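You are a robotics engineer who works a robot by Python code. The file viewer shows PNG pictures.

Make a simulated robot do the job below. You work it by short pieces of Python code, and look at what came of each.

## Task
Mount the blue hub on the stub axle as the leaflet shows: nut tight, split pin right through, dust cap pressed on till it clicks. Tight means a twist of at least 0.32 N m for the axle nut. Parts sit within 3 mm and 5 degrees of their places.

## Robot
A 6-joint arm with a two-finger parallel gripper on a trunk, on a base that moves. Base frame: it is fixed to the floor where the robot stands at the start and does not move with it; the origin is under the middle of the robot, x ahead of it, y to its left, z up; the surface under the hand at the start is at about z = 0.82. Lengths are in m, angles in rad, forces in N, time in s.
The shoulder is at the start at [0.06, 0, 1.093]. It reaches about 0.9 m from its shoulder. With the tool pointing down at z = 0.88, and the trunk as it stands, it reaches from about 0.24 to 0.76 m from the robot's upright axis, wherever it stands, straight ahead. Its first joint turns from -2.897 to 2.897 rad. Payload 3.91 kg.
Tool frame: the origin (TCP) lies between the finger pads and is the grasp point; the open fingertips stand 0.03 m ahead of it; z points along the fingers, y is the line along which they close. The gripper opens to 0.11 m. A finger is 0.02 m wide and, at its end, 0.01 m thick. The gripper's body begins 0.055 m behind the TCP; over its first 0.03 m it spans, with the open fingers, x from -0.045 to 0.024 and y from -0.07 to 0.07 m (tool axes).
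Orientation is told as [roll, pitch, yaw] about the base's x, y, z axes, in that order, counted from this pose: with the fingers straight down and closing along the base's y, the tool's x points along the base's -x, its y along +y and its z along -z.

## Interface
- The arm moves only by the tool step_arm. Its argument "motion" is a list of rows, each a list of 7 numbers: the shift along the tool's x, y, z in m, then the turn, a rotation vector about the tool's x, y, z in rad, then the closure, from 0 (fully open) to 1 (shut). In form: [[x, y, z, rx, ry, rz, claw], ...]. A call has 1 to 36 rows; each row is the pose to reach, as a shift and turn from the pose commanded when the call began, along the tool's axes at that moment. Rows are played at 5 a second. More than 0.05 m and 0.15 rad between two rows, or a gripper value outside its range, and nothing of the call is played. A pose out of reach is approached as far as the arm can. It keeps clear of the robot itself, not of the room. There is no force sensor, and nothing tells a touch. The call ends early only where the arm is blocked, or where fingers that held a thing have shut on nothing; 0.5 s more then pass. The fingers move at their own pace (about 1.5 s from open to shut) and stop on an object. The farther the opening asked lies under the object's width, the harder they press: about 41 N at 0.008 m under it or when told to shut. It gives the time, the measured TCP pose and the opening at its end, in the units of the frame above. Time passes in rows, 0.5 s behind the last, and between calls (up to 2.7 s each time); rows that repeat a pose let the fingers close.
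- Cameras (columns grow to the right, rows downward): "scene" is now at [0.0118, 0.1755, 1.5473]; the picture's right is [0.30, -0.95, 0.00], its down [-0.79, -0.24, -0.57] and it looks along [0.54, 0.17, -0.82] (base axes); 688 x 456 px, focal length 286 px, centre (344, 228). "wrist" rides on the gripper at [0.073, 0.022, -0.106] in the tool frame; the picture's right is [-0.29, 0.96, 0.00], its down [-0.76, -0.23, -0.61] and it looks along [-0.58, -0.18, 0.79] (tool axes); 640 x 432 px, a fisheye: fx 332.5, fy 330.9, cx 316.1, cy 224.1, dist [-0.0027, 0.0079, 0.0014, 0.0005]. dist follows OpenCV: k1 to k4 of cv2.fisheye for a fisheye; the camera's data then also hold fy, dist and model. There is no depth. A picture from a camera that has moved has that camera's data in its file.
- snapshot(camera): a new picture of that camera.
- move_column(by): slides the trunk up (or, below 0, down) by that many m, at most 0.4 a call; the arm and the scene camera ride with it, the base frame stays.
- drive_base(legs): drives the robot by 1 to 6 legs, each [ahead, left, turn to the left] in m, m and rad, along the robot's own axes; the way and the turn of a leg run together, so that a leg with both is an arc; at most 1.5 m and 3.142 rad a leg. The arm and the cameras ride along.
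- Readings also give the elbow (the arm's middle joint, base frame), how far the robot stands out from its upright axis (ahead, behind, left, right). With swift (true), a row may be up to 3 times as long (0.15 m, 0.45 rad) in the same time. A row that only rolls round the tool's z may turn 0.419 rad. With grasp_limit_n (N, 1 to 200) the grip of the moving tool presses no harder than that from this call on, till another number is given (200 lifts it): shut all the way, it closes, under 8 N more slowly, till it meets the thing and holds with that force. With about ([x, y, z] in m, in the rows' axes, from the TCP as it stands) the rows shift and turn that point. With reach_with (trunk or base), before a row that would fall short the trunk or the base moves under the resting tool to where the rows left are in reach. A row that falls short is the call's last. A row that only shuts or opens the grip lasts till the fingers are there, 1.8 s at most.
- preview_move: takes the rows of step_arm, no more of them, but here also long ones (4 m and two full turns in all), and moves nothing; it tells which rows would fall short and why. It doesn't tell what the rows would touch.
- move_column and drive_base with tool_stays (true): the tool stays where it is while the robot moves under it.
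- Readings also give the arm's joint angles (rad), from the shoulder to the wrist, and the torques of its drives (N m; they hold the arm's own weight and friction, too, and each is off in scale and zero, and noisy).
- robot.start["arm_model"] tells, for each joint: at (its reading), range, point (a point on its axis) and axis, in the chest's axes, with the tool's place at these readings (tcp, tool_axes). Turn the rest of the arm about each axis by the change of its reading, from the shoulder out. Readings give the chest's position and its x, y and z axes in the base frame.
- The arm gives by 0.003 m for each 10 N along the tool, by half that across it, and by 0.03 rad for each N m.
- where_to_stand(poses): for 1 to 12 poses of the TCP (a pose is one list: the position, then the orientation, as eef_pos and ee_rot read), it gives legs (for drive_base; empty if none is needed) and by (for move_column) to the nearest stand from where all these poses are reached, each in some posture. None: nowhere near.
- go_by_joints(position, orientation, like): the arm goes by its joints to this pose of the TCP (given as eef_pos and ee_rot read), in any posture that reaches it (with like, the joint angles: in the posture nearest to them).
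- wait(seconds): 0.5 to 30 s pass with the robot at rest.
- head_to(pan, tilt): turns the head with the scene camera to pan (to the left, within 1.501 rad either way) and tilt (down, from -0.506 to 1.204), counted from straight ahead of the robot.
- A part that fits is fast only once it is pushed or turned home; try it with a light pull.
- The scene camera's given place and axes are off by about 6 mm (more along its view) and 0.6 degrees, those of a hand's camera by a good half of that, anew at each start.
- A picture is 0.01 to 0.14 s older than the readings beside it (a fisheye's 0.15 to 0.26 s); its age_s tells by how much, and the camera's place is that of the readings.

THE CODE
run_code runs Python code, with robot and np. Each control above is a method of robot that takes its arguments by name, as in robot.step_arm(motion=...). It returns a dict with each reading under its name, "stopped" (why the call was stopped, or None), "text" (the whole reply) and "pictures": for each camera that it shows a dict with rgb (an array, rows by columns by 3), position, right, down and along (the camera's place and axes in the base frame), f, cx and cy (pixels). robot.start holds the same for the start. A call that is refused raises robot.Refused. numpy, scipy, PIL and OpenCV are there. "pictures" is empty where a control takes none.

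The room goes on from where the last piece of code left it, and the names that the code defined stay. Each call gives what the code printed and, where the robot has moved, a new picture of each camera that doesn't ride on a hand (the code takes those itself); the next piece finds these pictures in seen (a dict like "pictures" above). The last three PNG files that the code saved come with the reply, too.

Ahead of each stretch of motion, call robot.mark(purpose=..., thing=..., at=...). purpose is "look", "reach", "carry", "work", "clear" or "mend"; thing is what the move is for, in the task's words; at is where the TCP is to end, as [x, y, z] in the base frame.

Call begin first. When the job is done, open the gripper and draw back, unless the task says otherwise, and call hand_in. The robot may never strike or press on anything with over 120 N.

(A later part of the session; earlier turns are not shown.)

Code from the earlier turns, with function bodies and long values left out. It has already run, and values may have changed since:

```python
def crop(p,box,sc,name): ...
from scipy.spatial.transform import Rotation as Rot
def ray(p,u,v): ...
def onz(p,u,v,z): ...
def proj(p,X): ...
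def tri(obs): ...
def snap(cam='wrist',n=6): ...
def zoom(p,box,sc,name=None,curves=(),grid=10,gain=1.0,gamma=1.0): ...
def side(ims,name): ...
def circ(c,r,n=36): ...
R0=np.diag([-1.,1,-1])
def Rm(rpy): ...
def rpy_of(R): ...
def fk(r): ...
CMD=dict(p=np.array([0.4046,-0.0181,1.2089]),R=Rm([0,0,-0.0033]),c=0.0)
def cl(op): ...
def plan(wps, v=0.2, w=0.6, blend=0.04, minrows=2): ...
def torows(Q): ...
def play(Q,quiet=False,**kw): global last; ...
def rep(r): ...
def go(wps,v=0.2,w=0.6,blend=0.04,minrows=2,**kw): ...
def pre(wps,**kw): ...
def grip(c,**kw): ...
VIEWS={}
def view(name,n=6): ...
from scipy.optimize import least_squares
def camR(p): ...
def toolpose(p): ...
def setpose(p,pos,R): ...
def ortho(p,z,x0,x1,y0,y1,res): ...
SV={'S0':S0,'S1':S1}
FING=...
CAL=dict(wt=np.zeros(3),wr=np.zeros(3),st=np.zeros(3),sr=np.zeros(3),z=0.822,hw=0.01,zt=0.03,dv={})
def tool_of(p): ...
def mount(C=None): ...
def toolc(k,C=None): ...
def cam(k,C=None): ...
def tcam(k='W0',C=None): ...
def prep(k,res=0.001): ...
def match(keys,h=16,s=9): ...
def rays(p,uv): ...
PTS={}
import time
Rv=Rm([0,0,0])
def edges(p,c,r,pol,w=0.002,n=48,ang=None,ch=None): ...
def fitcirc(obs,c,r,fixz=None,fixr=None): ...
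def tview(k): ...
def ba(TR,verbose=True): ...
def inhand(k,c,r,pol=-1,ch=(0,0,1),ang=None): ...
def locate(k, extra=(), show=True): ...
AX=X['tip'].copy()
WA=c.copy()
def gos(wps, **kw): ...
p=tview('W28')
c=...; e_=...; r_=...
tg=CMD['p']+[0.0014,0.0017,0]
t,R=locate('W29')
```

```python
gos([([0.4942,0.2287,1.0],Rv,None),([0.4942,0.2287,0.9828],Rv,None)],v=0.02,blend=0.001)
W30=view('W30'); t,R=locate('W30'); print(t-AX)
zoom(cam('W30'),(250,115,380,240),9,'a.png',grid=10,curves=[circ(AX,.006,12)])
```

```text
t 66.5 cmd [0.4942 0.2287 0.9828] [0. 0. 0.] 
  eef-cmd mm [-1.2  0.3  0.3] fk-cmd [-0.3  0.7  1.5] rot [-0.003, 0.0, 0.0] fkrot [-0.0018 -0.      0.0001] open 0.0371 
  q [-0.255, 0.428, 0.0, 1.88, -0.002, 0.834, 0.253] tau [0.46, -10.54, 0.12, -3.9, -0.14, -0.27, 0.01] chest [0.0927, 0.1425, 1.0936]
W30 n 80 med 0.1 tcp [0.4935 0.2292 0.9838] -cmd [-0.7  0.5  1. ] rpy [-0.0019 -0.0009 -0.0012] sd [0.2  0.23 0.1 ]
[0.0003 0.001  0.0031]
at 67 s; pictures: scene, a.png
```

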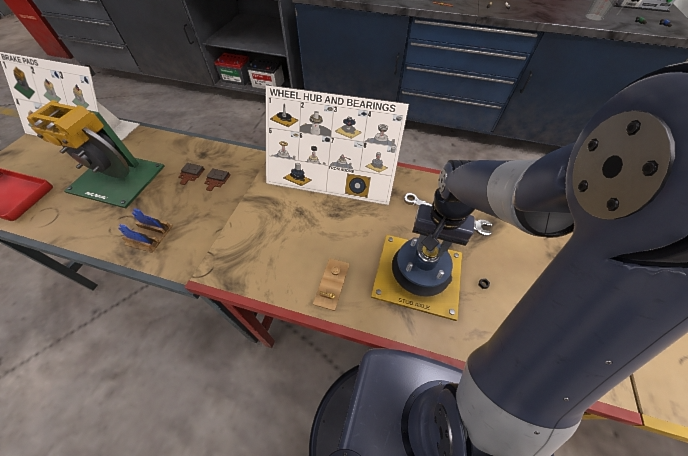

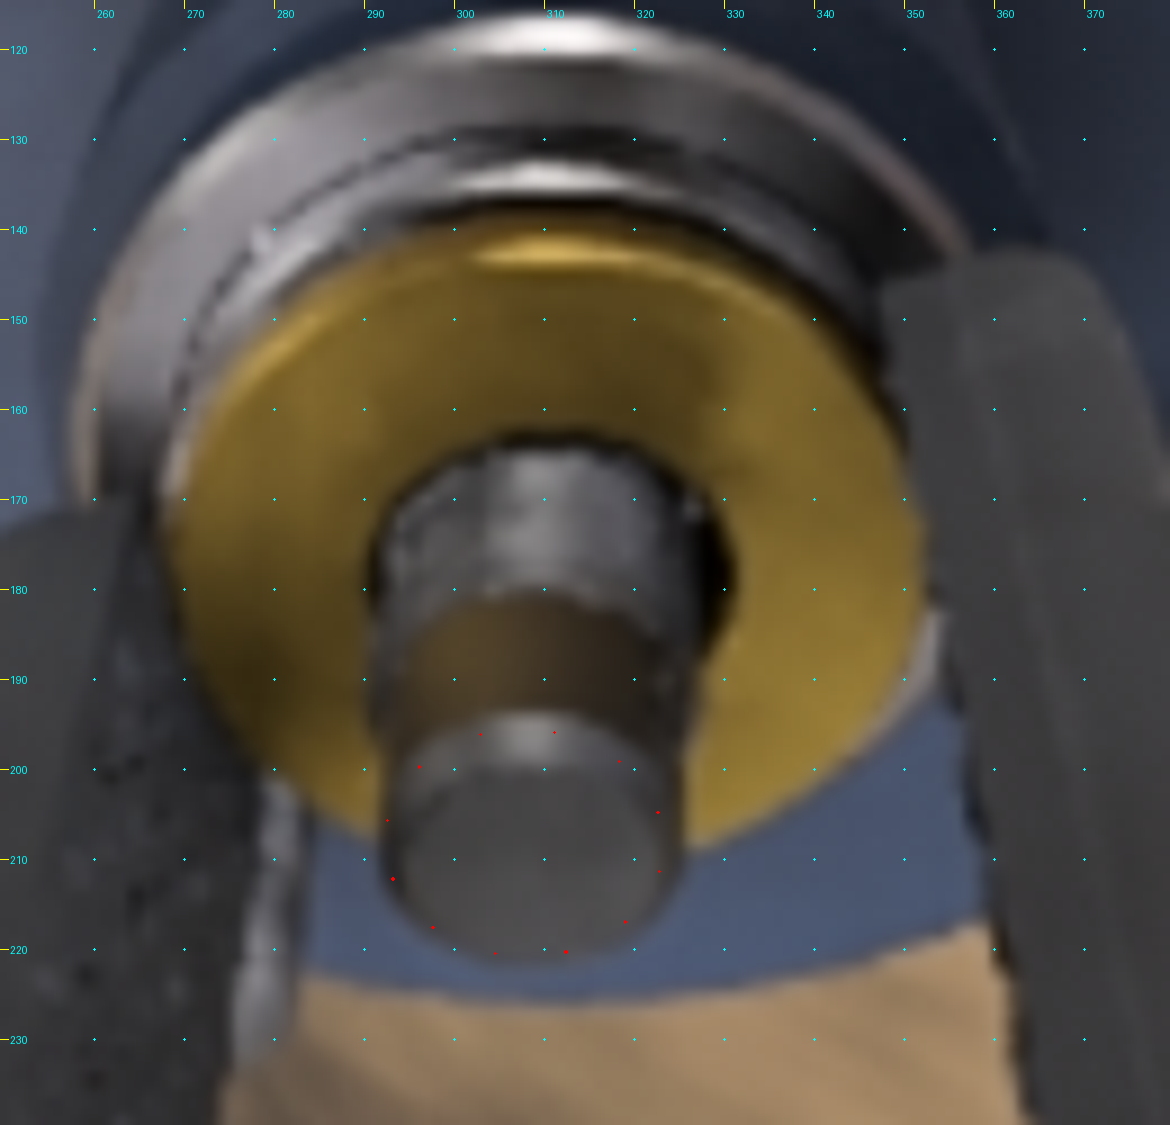

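```python
NU,_=tri([(cam('W25'),147.5,191.2),(cam('W22'),166.9,163.4),(cam('W8'),172,252),(cam('W15'),100.9,179.7),(cam('W1'),382.6,115.8)]);print(NU,_)
for u,v in [(135.1,188.2),(142.5,179.2),(154.5,181.8),(159.7,194),(153.1,203.2),(141,200)]:
    d=onz(cam('W25'),u,v,NU[2])-NU; print(np.degrees(np.arctan2(d[1],d[0])).round(1),np.linalg.norm(d).round(4))
ims=[]
for k in ('W7','W8','W10','W15','W23','W30'):
    if k=='W10': locate(k)
    p=cam(k); c=AX+[0.0004,0,0.0005]
    for it in range(2): c,r_,e_=fitcirc([(p,edges(p,c,0.0057,-1 if k not in('W23','W30') else 0,w=.001))],c,.0057,fixz=0.9812)
    print(k,c,r_,e_,proj(p,c)[0])
    u,v=proj(p,c)[0].astype(int); ims.append(zoom(p,(u-36,v-36,u+36,v+36),4,curves=[circ(c,r_,12)]))
side(ims,'a.png')
```

```text
[0.5175 0.0555 0.8313] [array([-0.2, -0.7]), array([-0.2, -0.7]), array([-0. ,  2.1]), array([-0.3, -0.3]), array([ 0.4, -0.1])]
-120.3 0.0134
170.2 0.0126
113.6 0.014
53.5 0.0133
-8.9 0.0149
-62.1 0.015
W7 [0.4934 0.2284 0.9812] 0.00566 0.19 [464.453  160.3404]
W8 [0.4934 0.2281 0.9812] 0.00557 0.16 [302.4821 194.6865]
W10 n 58 med 0.07 tcp [0.4991 0.2278 0.9111] -cmd [-0.3 -0.   4.2] rpy [ 0.0031  0.5254 -0.0032] sd [0.16 0.18 0.13]
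W10 [0.4936 0.228  0.9812] 0.00557 0.14 [239.4538 227.5248]
W15 [0.4935 0.2281 0.9812] 0.00554 0.14 [138.4344 189.4513]
W23 [0.4945 0.2283 0.9812] 0.00571 0.45 [311.7549 222.4135]
W30 [0.4941 0.2282 0.9812] 0.0056 0.57 [308.4073 211.0012]
at 67 s; pictures: a.png
```

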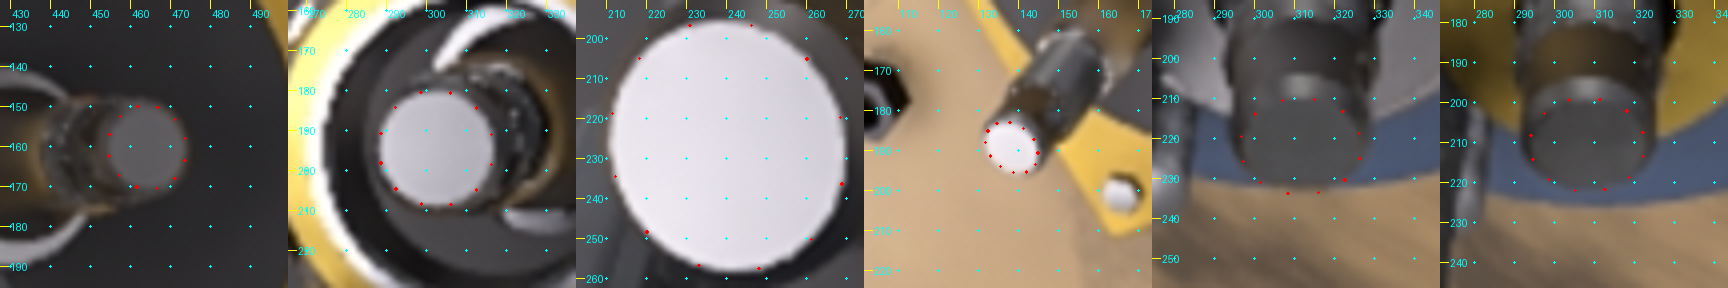

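```python
AX=np.array([0.4935,0.2282,0.9818])
robot.mark(purpose='clear',thing='washer',at=[0.494,0.2287,1.05])
p0=CMD['p']+[0,0,0.001]
play([(p0,Rv,cl(0.05)),(p0,Rv,cl(0.05))],quiet=True)
W31=view('W31')
Rn=Rm([0,0,1.994])
robot.mark(purpose='reach',thing='axle nut',at=[0.5185,0.055,0.8505])
gos([([0.4942,0.2287,1.02],Rm([0,0,0.15]),None),([0.4942,0.2287,1.055],Rm([0,0,0.35]),None),([0.5185,0.07,1.02],Rm([0,0,1.45]),None),([0.5185,0.055,0.905],Rn,None)],v=0.16,w=0.7,blend=0.035)
W32=view('W32'); t,R=locate('W32')
zoom(cam('W31'),(250,115,380,240),6,'b.png',grid=10)
zoom(cam('W32'),(0,0,640,432),2,'c.png',grid=50)
u,v=proj(cam('W32'),NU)[0].astype(int); zoom(cam('W32'),(u-45,v-45,u+45,v+45),10,'a.png',gamma=.7)
```

```text
t 71.3 cmd [0.5185 0.055  0.905 ] [0.    0.    1.994] 
  eef-cmd mm [-0.6 -3.   0.1] fk-cmd [-1.4 -1.4  0.5] rot [-0.006, -0.002, 1.989] fkrot [-0.0025 -0.0047  1.9906] open 0.0503 
  q [0.237, 0.661, 0.0, 1.847, 0.009, 0.634, -2.238] tau [0.44, -14.4, 0.2, -3.53, -0.05, -0.12, -0.02] chest [0.0933, 0.1421, 1.0934]
W32 n 18 med 0.25 tcp [0.5176 0.0516 0.9049] -cmd [-0.9 -3.4 -0.1] rpy [ 0.0006 -0.0035  1.9891] sd [0.25 0.15 0.18]
at 71 s; pictures: scene, b.png, c.png, a.png
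```

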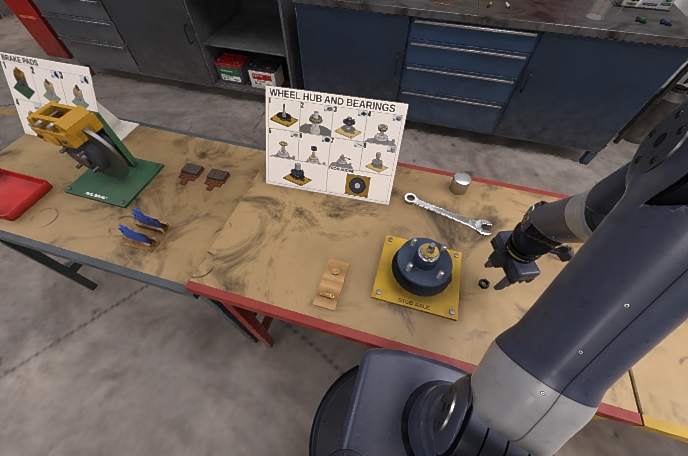

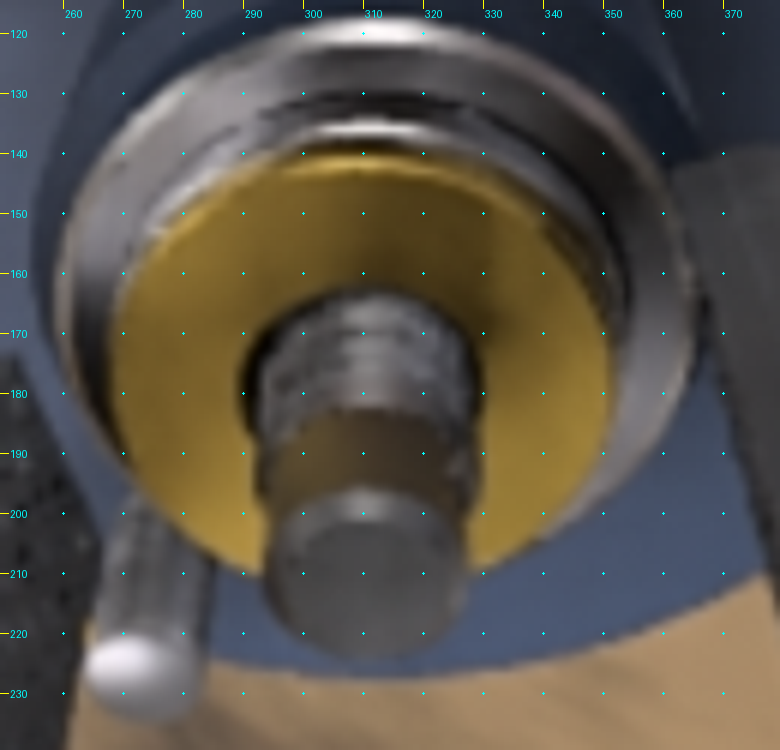

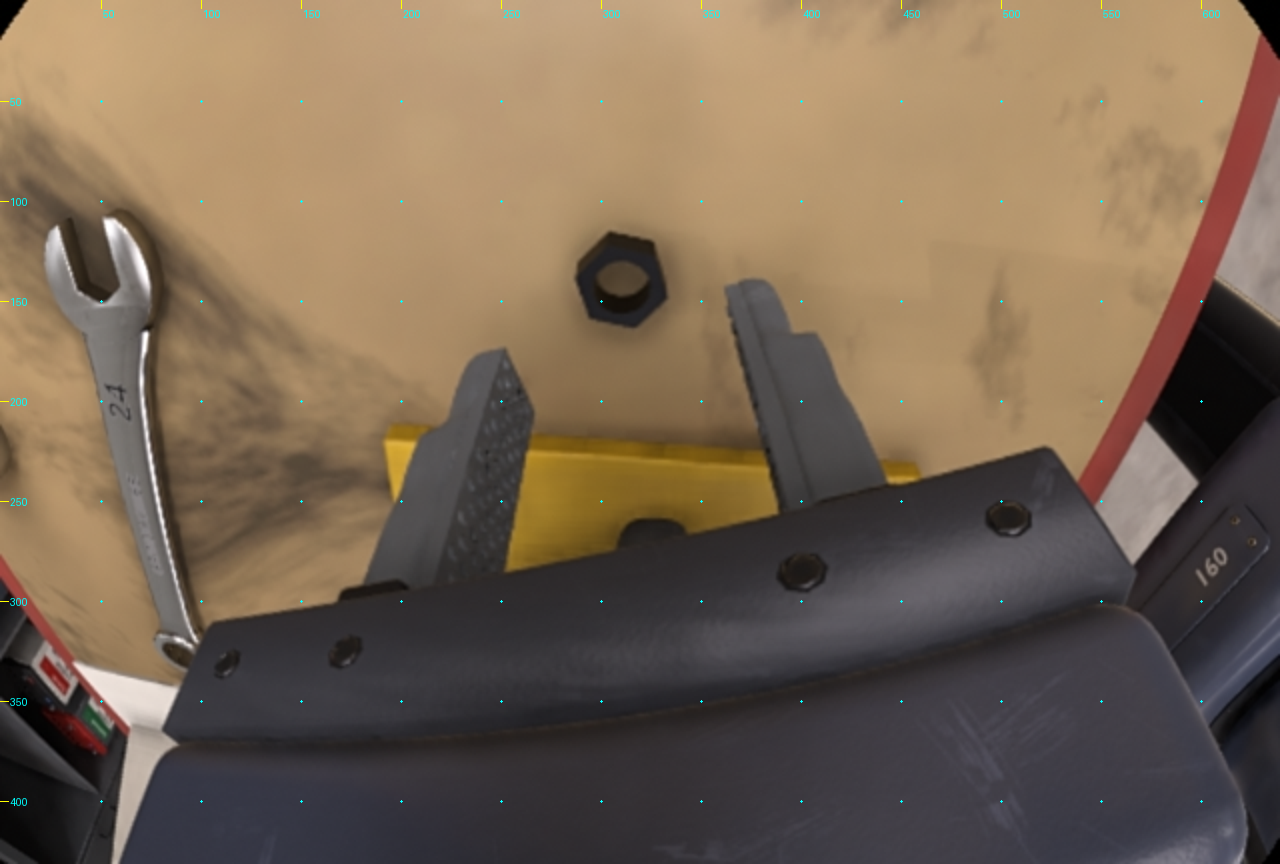

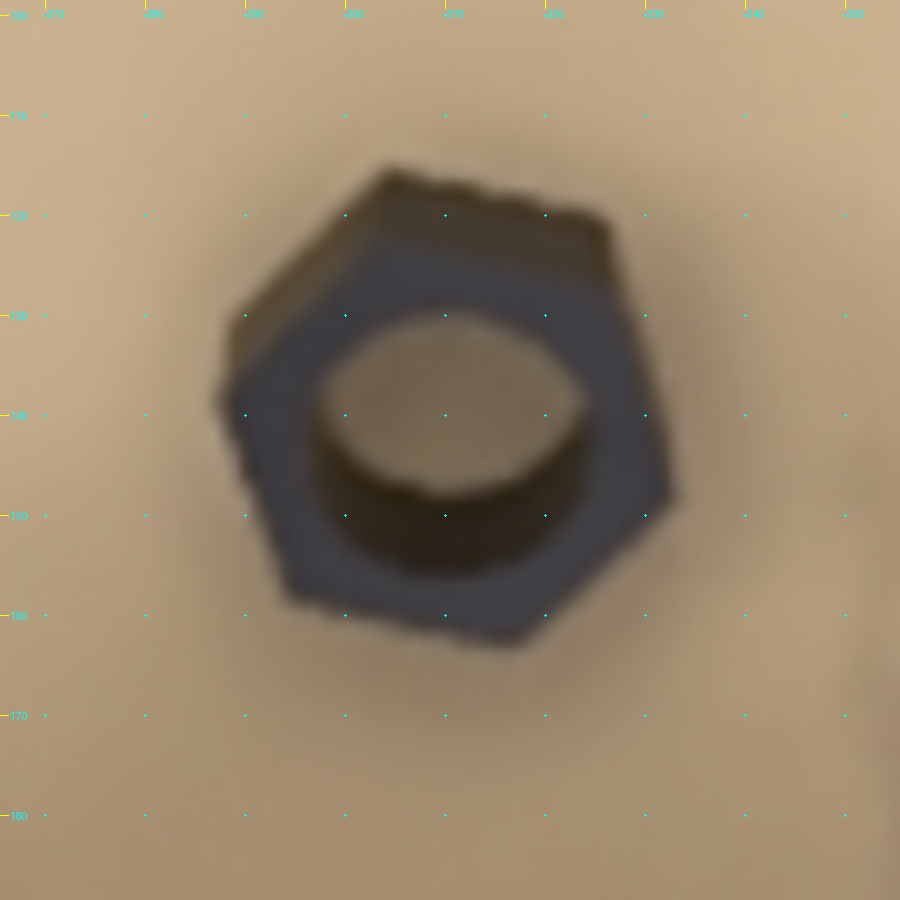

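```python
KEYS=['S0','S1','W0','W1','W2','W4','W7','W8','W10','W11','W15','W19','W22','W28','W32']
PTS['tip']=[('W0',607.3,158),('W1',536.8,110.8),('W7',464.45,160.3),('W8',302.5,194.7),('W10',239.45,227.5),('W15',138.4,189.45)]
PTS['nut']=[('W22',166.9,163.2),('W15',100.9,179.5),('W1',382.6,115.8),('W32',310.3,143)]
TR=match(KEYS); X=ba(TR); NU=X['nut']
t,R=toolc('W32'); print(t-CMD['p'],rpy_of(R))
for u,v in [(286.8,138.5),(303.5,122),(327,128),(333.4,148.3),(317,163.6),(294,158.3)]:
    d=onz(cam('W32'),u,v,NU[2])-NU; print(np.degrees(np.arctan2(d[1],d[0])).round(1),np.linalg.norm(d).round(4))
for u,v in [(288.3,130.6),(304.3,114.7),(326.6,120.3)]:
    d=onz(cam('W32'),u,v,CAL['z'])-NU; print('bottom',np.degrees(np.arctan2(d[1],d[0])).round(1),np.linalg.norm(d[:2]).round(4))
```

```text
wt [-3.1617  1.3229  3.0369] [0.2205 0.1627 0.5036] wr [-0.0009 -0.0004  0.0018] z 0.8187 0.0006 hw,zt 0.0095 0.0294 finger rms 0.5
{'S0': (153, 0.06), 'S1': (148, 0.06), 'W0': (102, 0.07), 'W1': (127, 0.07), 'W10': (60, 0.07), 'W11': (17, 0.14), 'W15': (73, 0.08), 'W19': (21, 0.08), 'W2': (33, 0.08), 'W22': (93, 0.06), 'W28': (90, 0.06), 'W32': (19, 0.18), 'W4': (30, 0.07), 'W7': (82, 0.07), 'W8': (82, 0.07)}
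tip [0.4935 0.2282 0.9813] [0.6 0.7 0.6 0.1 0.6 0.4]
sh [0.4934 0.2284 0.8774] [0.  0.1 0.2 0.1 0.1]
bolt [0.4119 0.132  0.8347] [0.1 0.2 0.1 0.1]
inner [ 0.4783 -0.0379  0.8351] [0.1 0.2 0.3 0.1]
outer [ 0.8164 -0.0474  0.8342] [0.2 0.1 0.2 0. ]
nut [0.5181 0.0553 0.831 ] [0.2 0.1 0.3 0. ]
[-0.001  -0.0031 -0.0001] [-0.0003 -0.0036  1.9892]
-5.4 0.0138
-67.1 0.0135
-128.2 0.0133
172.8 0.0138
112.9 0.0141
52.6 0.0139
bottom -5.8 0.0138
bottom -67.7 0.0137
bottom -127.8 0.0136
at 71 s; pictures: none, as the robot has not moved
```

```python
Rn=Rm([0,0,1.970])
gos([([0.5183,0.0558,0.8515],Rn,cl(0.042))],v=0.07)
W33=view('W33'); t,R=locate('W33'); print(R.T@(NU-t))
def hexa(c,yaw,r=0.01386): return np.array(c)+r*np.array([[np.cos(yaw+i*np.pi/3),np.sin(yaw+i*np.pi/3),0] for i in range(6)])
zoom(tview('W33'),(250,120,380,230),9,'a.png',gamma=.7,curves=[hexa([0,0,NU[2]-t[2]],0)])
```

```text
t 73.2 cmd [0.5183 0.0558 0.8515] [0.   0.   1.97] 
  eef-cmd mm [-1.1 -0.9 -1. ] fk-cmd [ 0.  -1.  -0.2] rot [0.0, -0.001, 1.972] fkrot [-0.0016  0.0013  1.9727] open 0.0411 
  q [0.23, 0.808, 0.0, 1.841, 0.0, 0.49, -2.206] tau [0.71, -15.64, 0.17, -3.12, -0.06, -0.11, -0.06] chest [0.0933, 0.1421, 1.0935]
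W33 n 9 med 0.25 tcp [0.5175 0.0536 0.85  ] -cmd [-0.8 -2.2 -1.5] rpy [0.0005 0.0011 1.9711] sd [0.23 0.13 0.16]
[-0.0014 -0.0013  0.019 ]
at 73 s; pictures: scene, a.png
```

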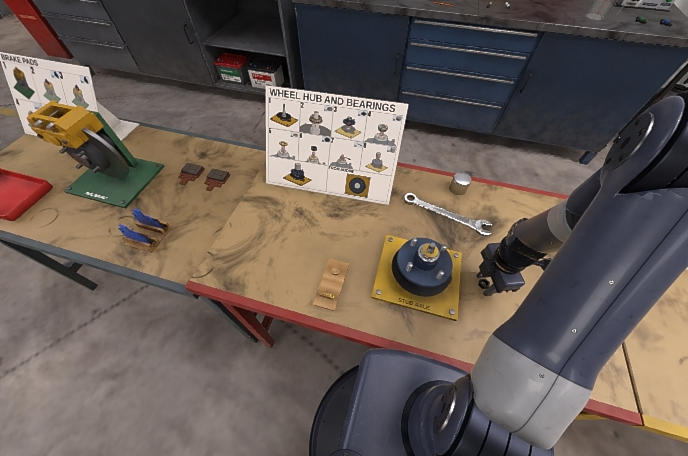

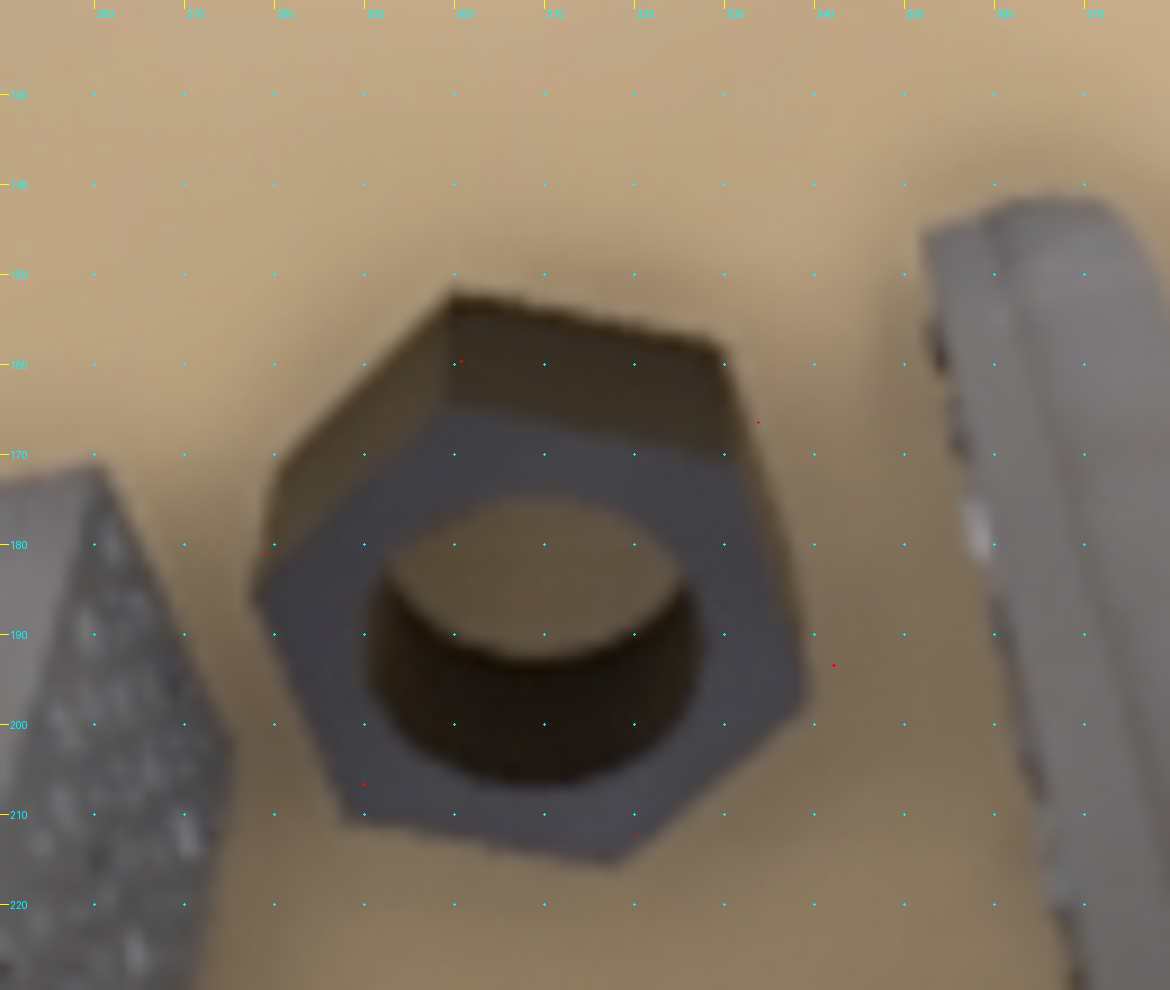

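```python
tg=CMD['p']+[0.0004,0.0013,0.0005]
r=play([(tg,Rn,cl(0.036)),(tg,Rn,1.0)],grasp_limit_n=200)
W34=view('W34'); t,R=locate('W34')
def nutinhand(k,z0=-0.0195):
    p=tview(k); c=np.array([0,0,z0]); 
    g=p['rgb'].astype(float).mean(2)
    for it in range(2): c,r_,e_=fitcirc([(p,edges(p,c,0.008,1,w=.0015,ch=(-1,0,1)))],c,.008,fixz=z0)
    return c,r_,e_
print(nutinhand('W34',NU[2]-t[2])); NZ=NU[2]-t[2]
if 0.02<r['opening']<0.026:
    Y0=3.0
    robot.mark(purpose='carry',thing='axle nut',at=[0.4935,0.2282,1.0])
    wp=[(CMD['p']+[0,0,0.15],Rm([0,0,2.3]),None),([0.505,0.14,1.045],Rm([0,0,2.65]),None),([0.4937,0.2284,1.045],Rm([0,0,Y0]),None),([0.4937,0.2284,1.022],None,None)]
    pre(wp)
    gos(wp,v=0.15,w=0.7,blend=0.035)
    W35=view('W35'); t,R=locate('W35'); print(nutinhand('W35',NZ),t-AX)
    zoom(cam('W35'),(240,100,390,230),8,'a.png',gamma=.7,curves=[circ(AX,.0056,12)])
    zoom(cam('W35'),(0,0,640,432),2,'c.png',grid=50)
```

```text
t 73.8 cmd [0.5187 0.0571 0.852 ] [0.   0.   1.97] 
  eef-cmd mm [-0.7 -1.7 -0.2] fk-cmd [-0.5 -1.2  0.3] rot [0.0, -0.001, 1.972] fkrot [ 0.0009 -0.0005  1.9708] open 0.023 
  q [0.227, 0.805, 0.0, 1.841, 0.0, 0.496, -2.201] tau [0.44, -16.11, -0.02, -2.67, 0.01, 0.01, -0.08] chest [0.0934, 0.142, 1.0934]
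W34 n 9 med 0.36 tcp [0.5185 0.0546 0.8518] -cmd [-0.2 -2.5 -0.2] rpy [ 0.001  -0.0004  1.9715] sd [0.23 0.13 0.16]
(array([ 0.001 , -0.0001, -0.0208]), 0.00822, 0.27)
12 every row is in reach
t 77.2 cmd [0.4937 0.2284 1.022 ] [0. 0. 3.] 
  eef-cmd mm [-1.1 -1.2 -0.9] fk-cmd [-0.7 -0.4  0.8] rot [-0.002, 0.002, 2.997] fkrot [-0.0014  0.004   2.9968] open 0.0232 
  q [-0.251, 0.34, 0.0, 1.848, 0.0, 0.949, -2.749] tau [0.24, -11.69, 0.0, -5.24, -0.13, -0.15, -0.01] chest [0.093, 0.1425, 1.0935]
W35 n 48 med 0.24 tcp [0.4915 0.2257 1.0211] -cmd [-2.2 -2.7 -0.9] rpy [ 0.002  -0.0003  2.9951] sd [0.28 0.29 0.12]
(array([ 0.0008, -0.0001, -0.0208]), 0.00852, 0.54) [-0.002  -0.0025  0.0393]
at 77 s; pictures: scene, a.png, c.png
```

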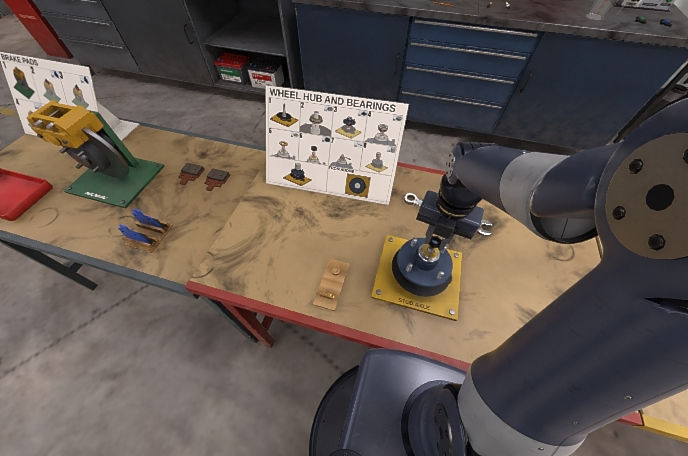

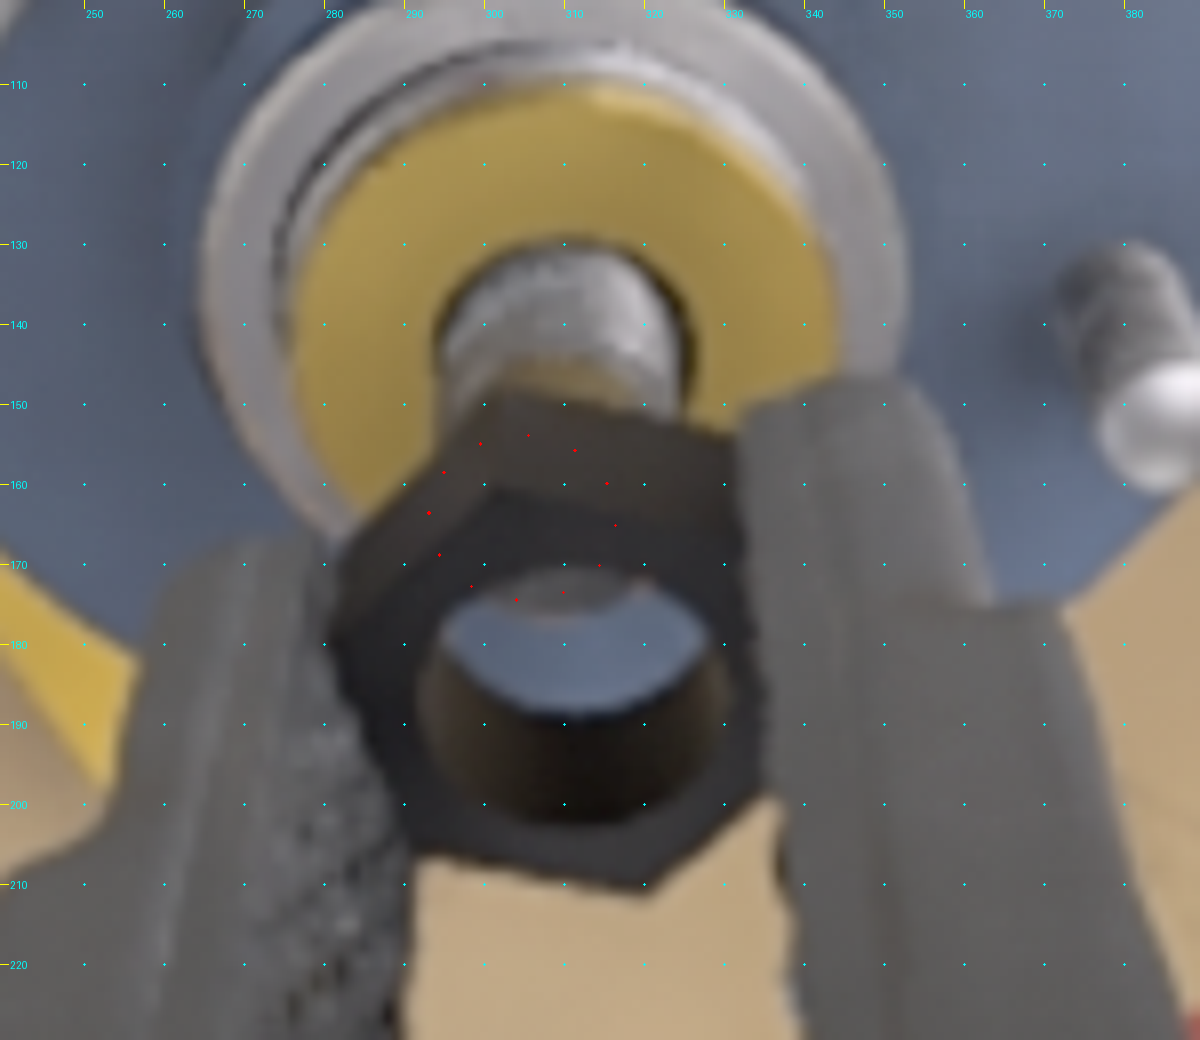

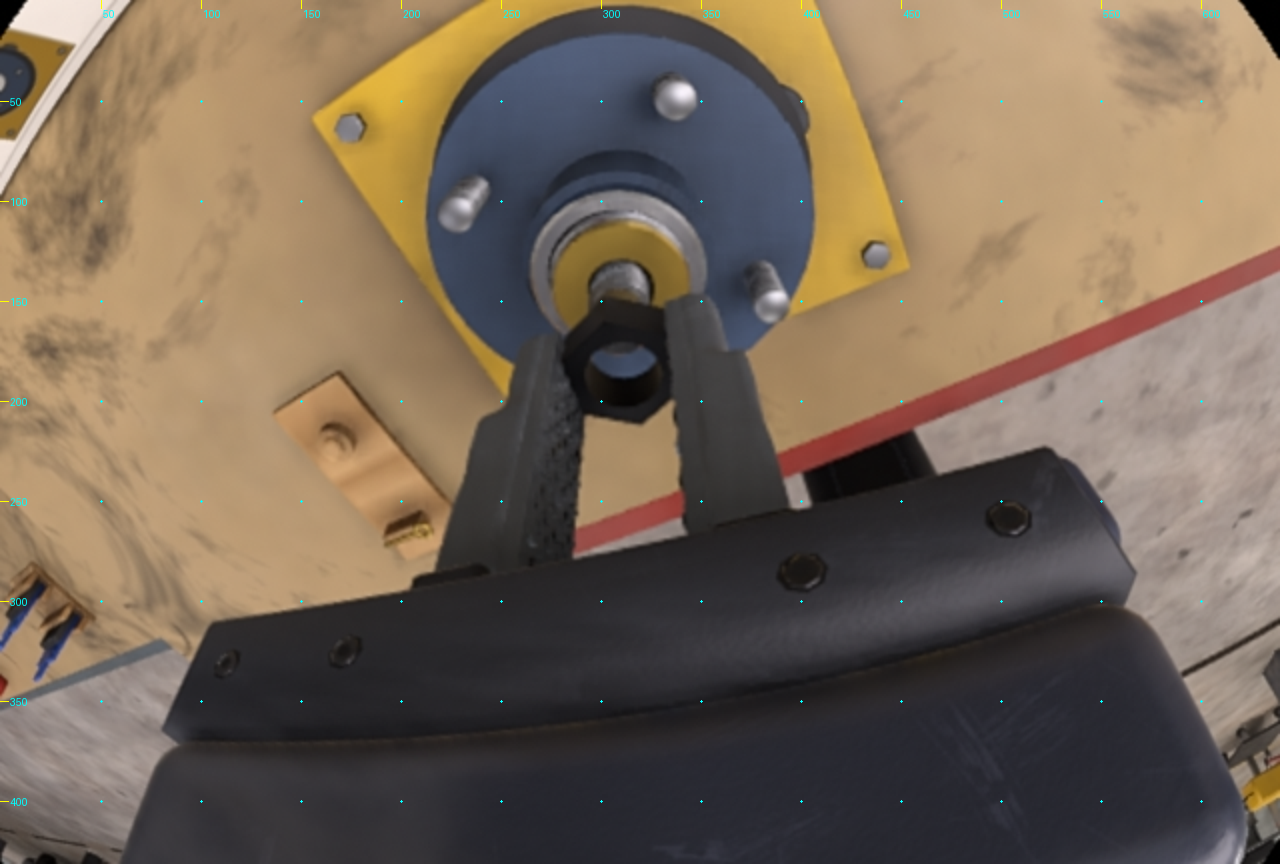

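```python
CAL['wi']=np.zeros(5); CAL['si']=np.zeros(2)
def intr(p,C):
    q=dict(p); w=C['wi']; q['f']=332.5*(1+w[0]); q['fy']=330.9*(1+w[0]+w[1]); q['cx']=316.1+w[2]*330; q['cy']=224.1+w[3]*330; q['dist']=np.array([-0.0027+w[4],0.0079,0.0014,0.0005]); return q
def cam(k,C=None):
    C=C or CAL
    if k in SV:
        p=dict(SV[k]);R=camR(p);d=C['dv'].get(k,np.zeros(6)); p['f']=285.6*(1+C['si'][0])
        return setpose(p,p['position']+R@C['st']+d[:3],Rot.from_rotvec(d[3:]).as_matrix()@R@Rot.from_rotvec(C['sr']).as_matrix())
    t,R=toolc(k,C);mt,mR=mount(C);return setpose(intr(VIEWS[k],C),t+R@mt,R@mR)
def tcam(k='W0',C=None):
    C=C or CAL; mt,mR=mount(C);return setpose(intr(VIEWS[k],C),mt,mR)
def tview(k):
    mt,mR=mount(); return setpose(intr(VIEWS[k],CAL),R0@mt,R0@mR)
def ba(TR,verbose=True):
    tracks=TR+list(PTS.values()); nT=len(TR)
    keys=sorted({o[0] for t in tracks for o in t})
    ti=np.array([i for i,t in enumerate(tracks) for o in t]);ki=np.array([keys.index(o[0]) for t in tracks for o in t]);uv=np.array([o[1:] for t in tracks for o in t])
    def unpack(x): return dict(wt=x[0:3],wr=x[3:6],st=x[6:9],sr=x[9:12],z=x[12],hw=x[13],zt=x[14],wi=x[15:20],si=x[20:22],dv={k:x[22+6*i:28+6*i] for i,k in enumerate(keys)})
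    F=np.array(FING)
    def res(x,full=False):
        C=unpack(x);O=np.zeros((len(uv),3));D=O.copy()
        for i,k in enumerate(keys):
            p=cam(k,C);m=ki==i;O[m]=p['position'];D[m]=rays(p,uv[m])
        dist=(O[:,2]-C['z'])/np.maximum(-D[:,2],.3)
        for it in range(2):
            M=(np.eye(3)-D[:,:,None]*D[:,None,:])/dist[:,None,None]**2
            A=np.zeros((len(tracks),3,3));b=np.zeros((len(tracks),3));np.add.at(A,ti,M);np.add.at(b,ti,np.einsum('nij,nj->ni',M,O))
            A[:nT,2,2]+=1e7;b[:nT,2]+=1e7*C['z']
            X=np.linalg.solve(A,b[...,None])[...,0];E=X[ti]-O;dist=np.linalg.norm(E,axis=1)
        E/=dist[:,None]
        e=(E-D)*320/0.2; n=np.linalg.norm(e,axis=1)+1e-9; er=e*(np.sqrt(2*np.log1p(n*n/2))/n)[:,None]
        fe=proj(tcam('W0',C),np.stack([F[:,1]*C['hw'],F[:,2]*F[:,0]/2,np.full(len(F),C['zt'])],1))-F[:,3:]
        if full: return X,n*.2,fe
        pr=[C['wt']/.003,C['wr']/.006,C['st']/.005,C['sr']/.008,[(C['hw']-.01)/.001,(C['zt']-.03)/.0005],C['wi']/[.01,.003,.01,.01,.01],C['si']/.01]
        for k in keys: pr+= [C['dv'][k][:3]/(.0006 if k in SV else .0008),C['dv'][k][3:]/(.0015 if k in SV else .0015)]
        return np.concatenate([er.ravel(),fe.ravel()/.7]+pr)
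    x0=np.r_[CAL['wt'],CAL['wr'],CAL['st'],CAL['sr'],CAL['z'],CAL['hw'],CAL['zt'],CAL['wi'],CAL['si'],np.concatenate([CAL['dv'].get(k,np.zeros(6)) for k in keys])]
    s=least_squares(res,x0,x_scale=1e-3,max_nfev=25)
    CAL.update(unpack(s.x)); sd=np.sqrt(np.diag(np.linalg.inv(s.jac.T@s.jac)))
    X,n,fe=res(s.x,True)
    if verbose:
        print('wt',CAL['wt']*1e3,sd[:3]*1e3,'wr',CAL['wr'],'z',round(CAL['z'],4),round(sd[12],4),'hw,zt',round(CAL['hw'],4),round(CAL['zt'],4),'finger rms',fe.std().round(2),'wi',CAL['wi'],sd[15:20],'si',CAL['si'])
        print({k:(int((ki==i).sum()),round(float(np.median(n[ki==i])),2)) for i,k in enumerate(keys)})
        for j,nm in enumerate(PTS): print(nm,X[nT+j],n[ti==nT+j].round(1))
    return dict(zip(PTS,X[nT:]))
KEYS+=['W33','W35']
t0=time.time()
for it in range(2):
    TR=match(KEYS); X=ba(TR,it==1)
print(time.time()-t0)
for k in KEYS[2:]: print(k,((toolc(k)[0]-VIEWS[k]['cmd']['p'])*1e3).round(1), CAL['dv'][k]*1e3)
AX=X['tip']
zoom(cam('W35'),(240,100,390,230),8,'a.png',gamma=.7,curves=[circ(AX,.0056,12),circ([AX[0],AX[1],.947],.0245,36)])
```

```text
wt [-2.9202  1.2895  2.9606] [0.2365 0.1558 0.5209] wr [-0.0024 -0.0021  0.0015] z 0.8189 0.0006 hw,zt 0.0095 0.0294 finger rms 0.55 wi [ 0.     -0.0005  0.0009  0.0001 -0.0006] [0.0009 0.0006 0.0014 0.0009 0.0005] si [-0.006  0.   ]
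{'S0': (152, 0.05), 'S1': (147, 0.05), 'W0': (101, 0.05), 'W1': (127, 0.07), 'W10': (60, 0.07), 'W11': (18, 0.13), 'W15': (73, 0.08), 'W19': (20, 0.06), 'W2': (33, 0.07), 'W22': (92, 0.05), 'W28': (89, 0.05), 'W32': (19, 0.14), 'W33': (10, 0.15), 'W35': (49, 0.1), 'W4': (30, 0.07), 'W7': (83, 0.05), 'W8': (82, 0.06)}
tip [0.4935 0.2283 0.9819] [0.8 0.9 0.6 0.1 0.3 0.1]
sh [0.4934 0.2287 0.8776] [0.  0.1 0.2 0.1 0. ]
bolt [0.4119 0.1323 0.8348] [0.1 0.2 0.1 0.2]
inner [ 0.4784 -0.0376  0.8352] [0.1 0.2 0.3 0.1]
outer [ 0.8166 -0.0476  0.8344] [0.2 0.1 0.1 0. ]
nut [0.5182 0.0555 0.8311] [0.2 0.1 0.3 0.1]
11.884854793548584
W0 [-0.2  2.  -0.7] [ 0.133   1.5291 -0.3839 -0.5789 -0.0459 -0.3847]
W1 [-0.5  0.3 -0.5] [-0.0981 -0.0639 -0.8939 -0.58    0.7597 -0.2626]
W2 [ 0.1  1.1 -1.7] [ 0.9856  0.4447 -0.3864 -0.6522  0.7305  0.1995]
W4 [-1.1 -0.6 -1.2] [ 0.5888 -0.0419 -0.1398  1.0445 -1.6659  0.0813]
W7 [-1.   0.2  1.3] [ 0.3089  0.4243  1.4824 -1.0102  0.1061  1.6331]
W8 [0.8 1.4 0.2] [ 0.6669 -0.3896 -0.0588  0.161   1.5997  1.2538]
W10 [-0.2  0.1  4.2] [-0.2052 -0.8168 -0.6459 -0.0297  0.9344  1.1252]
W11 [-1.4 -1.5 -1.2] [-0.2437  1.2915 -0.0019 -0.0816 -0.0858  0.7158]
W15 [-1.2  1.  -0.3] [-0.4639  0.0643 -0.1142 -0.2148  0.9115  1.0697]
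W19 [-1.8 -0.  -0.9] [-1.0232 -0.9885 -0.206  -0.4984  0.4337 -1.2288]
W22 [0.2 0.2 0.3] [-0.6817  1.5018  0.6071 -0.2808  0.2368 -0.6498]
W28 [-1.  -1.9  0.3] [-0.725  -0.6903  0.8797 -0.9459 -0.2243  0.9136]
W32 [-0.8 -2.8 -0.1] [ 0.7016 -0.466   0.0599 -1.5423  2.0249 -1.4268]
W33 [-0.6 -1.9 -1.5] [ 0.4534 -1.0059  0.246  -0.7826  0.8976 -1.4932]
W35 [-1.8 -2.2 -0.9] [-0.6067 -0.905  -0.1836 -1.8323  4.7555 -1.3145]
at 77 s; pictures: a.png
```

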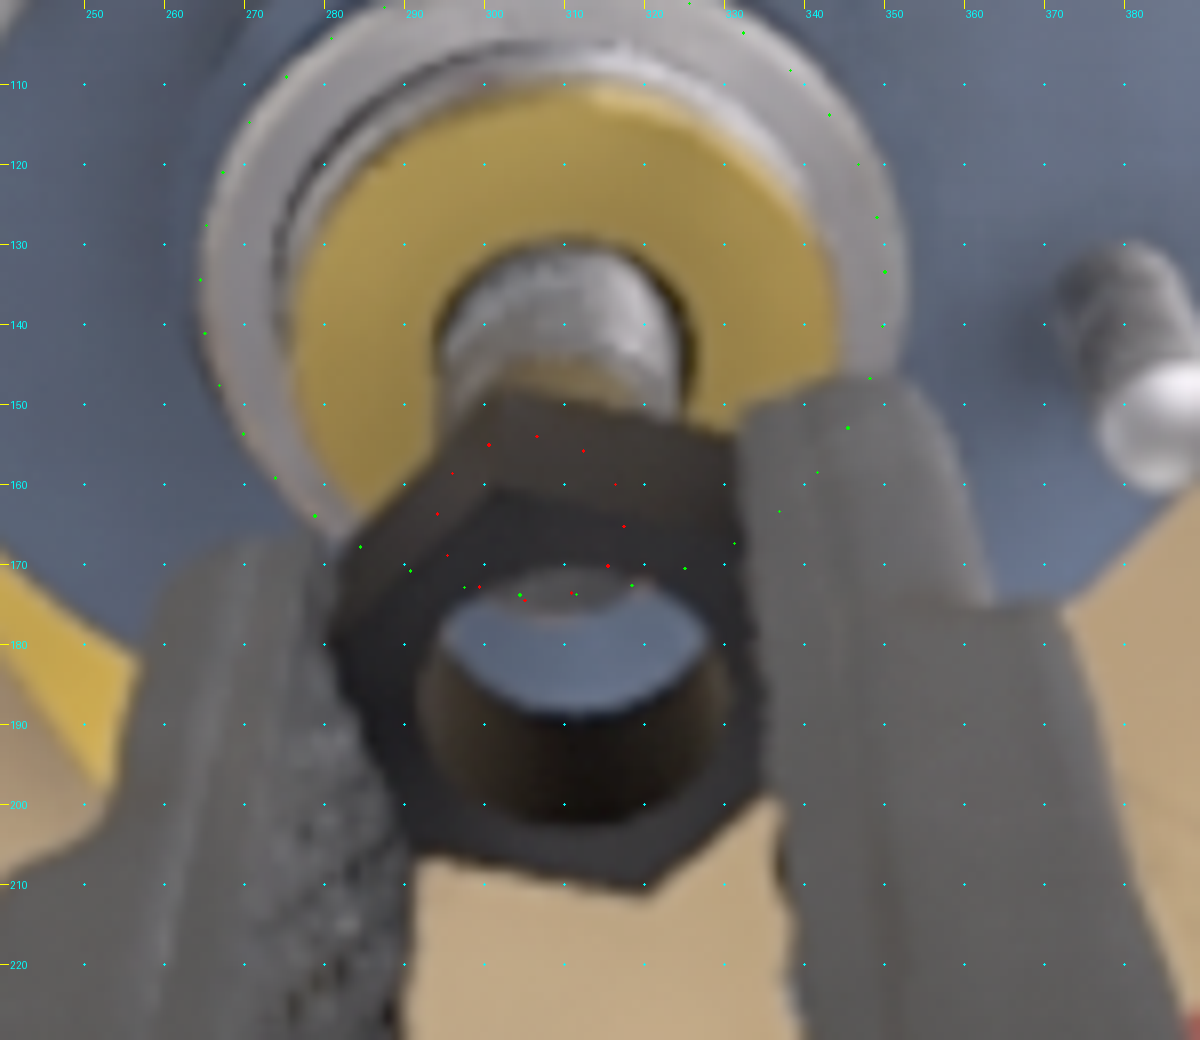

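```python
t,R=toolc('W35'); p=tview('W35')
tipT=onz(p,308.5,166,AX[2]-t[2]); print(tipT)
c=np.array([tipT[0],tipT[1],0.947-t[2]])
for it in range(2): c,r_,e_=fitcirc([(p,edges(p,c,0.025,-1,ang=np.arange(110,300,5)))],c,.025,fixz=0.9465-t[2])
print('rim',c,r_,e_)
Rz=lambda a:Rot.from_euler('z',a).as_matrix()
d=Rz(Y0)@(tipT-[0.0008,0,0]); print(d)
tg=CMD['p']+[d[0]*.7,d[1]*.7,0]
gos([([tg[0],tg[1],1.018],None,None),([tg[0],tg[1],1.006],None,None)],v=0.02,blend=0.002)
W36=view('W36'); t,R=locate('W36'); print(t-AX)
zoom(cam('W36'),(240,100,390,230),8,'a.png',gamma=.6,curves=[circ(AX,.0056,12)])
```

```text
[-0.0002 -0.0014 -0.0392]
rim [-0.0009 -0.0017 -0.0746] 0.0254 0.1
[ 0.0012  0.0012 -0.0392]
t 79.1 cmd [0.4946 0.2293 1.006 ] [0. 0. 3.] 
  eef-cmd mm [-0.9  0.1 -0.8] fk-cmd [-1.   0.3  0.1] rot [-0.002, 0.002, 2.997] fkrot [-0.0002  0.0012  2.9968] open 0.0232 
  q [-0.255, 0.377, 0.0, 1.862, 0.0, 0.901, -2.745] tau [0.17, -11.54, 0.04, -5.55, -0.07, -0.1, -0.05] chest [0.0931, 0.1425, 1.0934]
W36 n 42 med 0.13 tcp [0.4938 0.2278 1.0058] -cmd [-0.8 -1.4 -0.2] rpy [-0.0001  0.0023  2.9964] sd [0.27 0.3  0.12]
[ 0.0002 -0.0005  0.0239]
at 79 s; pictures: scene, a.png
```

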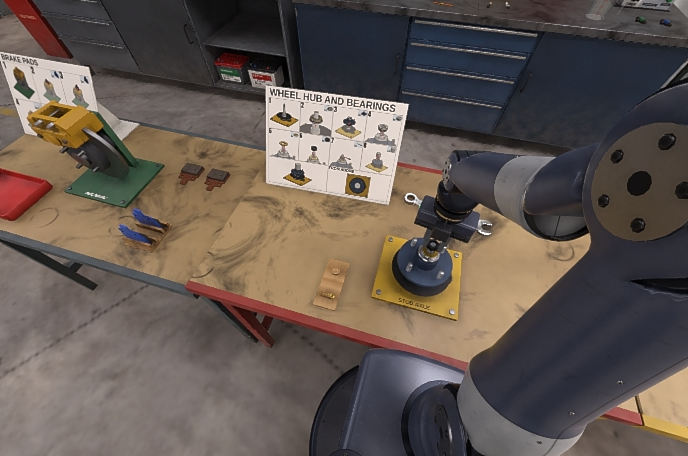

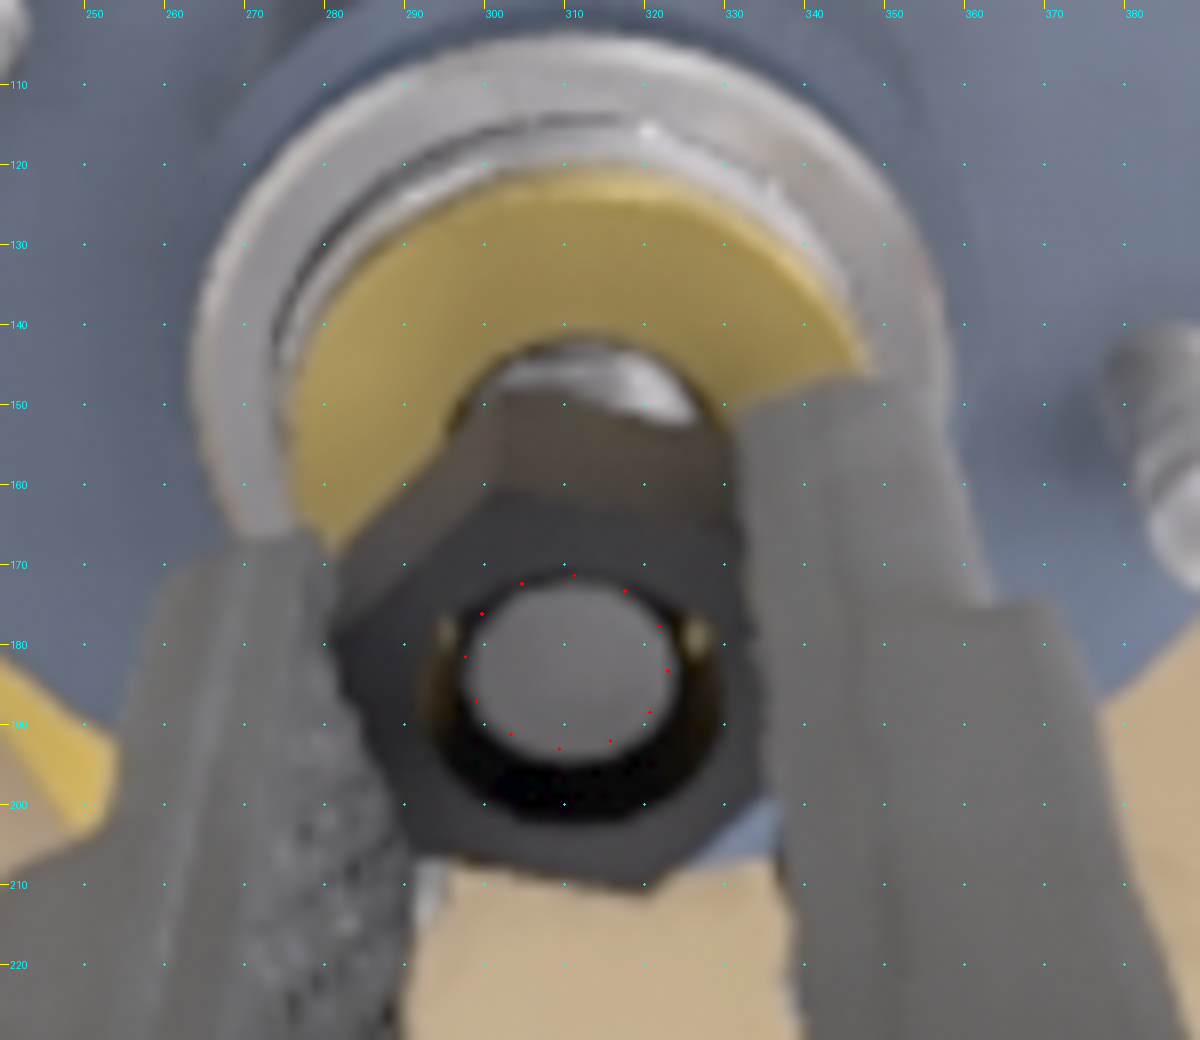

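```python
gos([([CMD['p'][0],CMD['p'][1],0.997],None,None)],v=0.015)
W37=view('W37'); t,R=locate('W37'); print(t-AX)
zoom(cam('W37'),(240,100,390,230),8,'a.png',gamma=.6,curves=[circ(AX,.0056,12)])
```

```text
t 80.6 cmd [0.4946 0.2293 0.997 ] [0. 0. 3.] 
  eef-cmd mm [-2.7 -1.   2.2] fk-cmd [-0.9 -1.4  3.2] rot [0.0, 0.0, 2.997] fkrot [ 0.0019 -0.0004  2.998 ] open 0.0232 
  q [-0.255, 0.391, 0.0, 1.864, -0.002, 0.888, -2.745] tau [-0.11, -9.32, 0.02, -4.67, 0.22, -0.99, -0.06] chest [0.0925, 0.141, 1.0926]
W37 n 41 med 0.14 tcp [0.4935 0.2279 1.0002] -cmd [-1.1 -1.3  3.2] rpy [0.0012 0.001  2.9963] sd [0.27 0.3  0.11]
[-0.0001 -0.0004  0.0183]
at 81 s; pictures: scene, a.png
```

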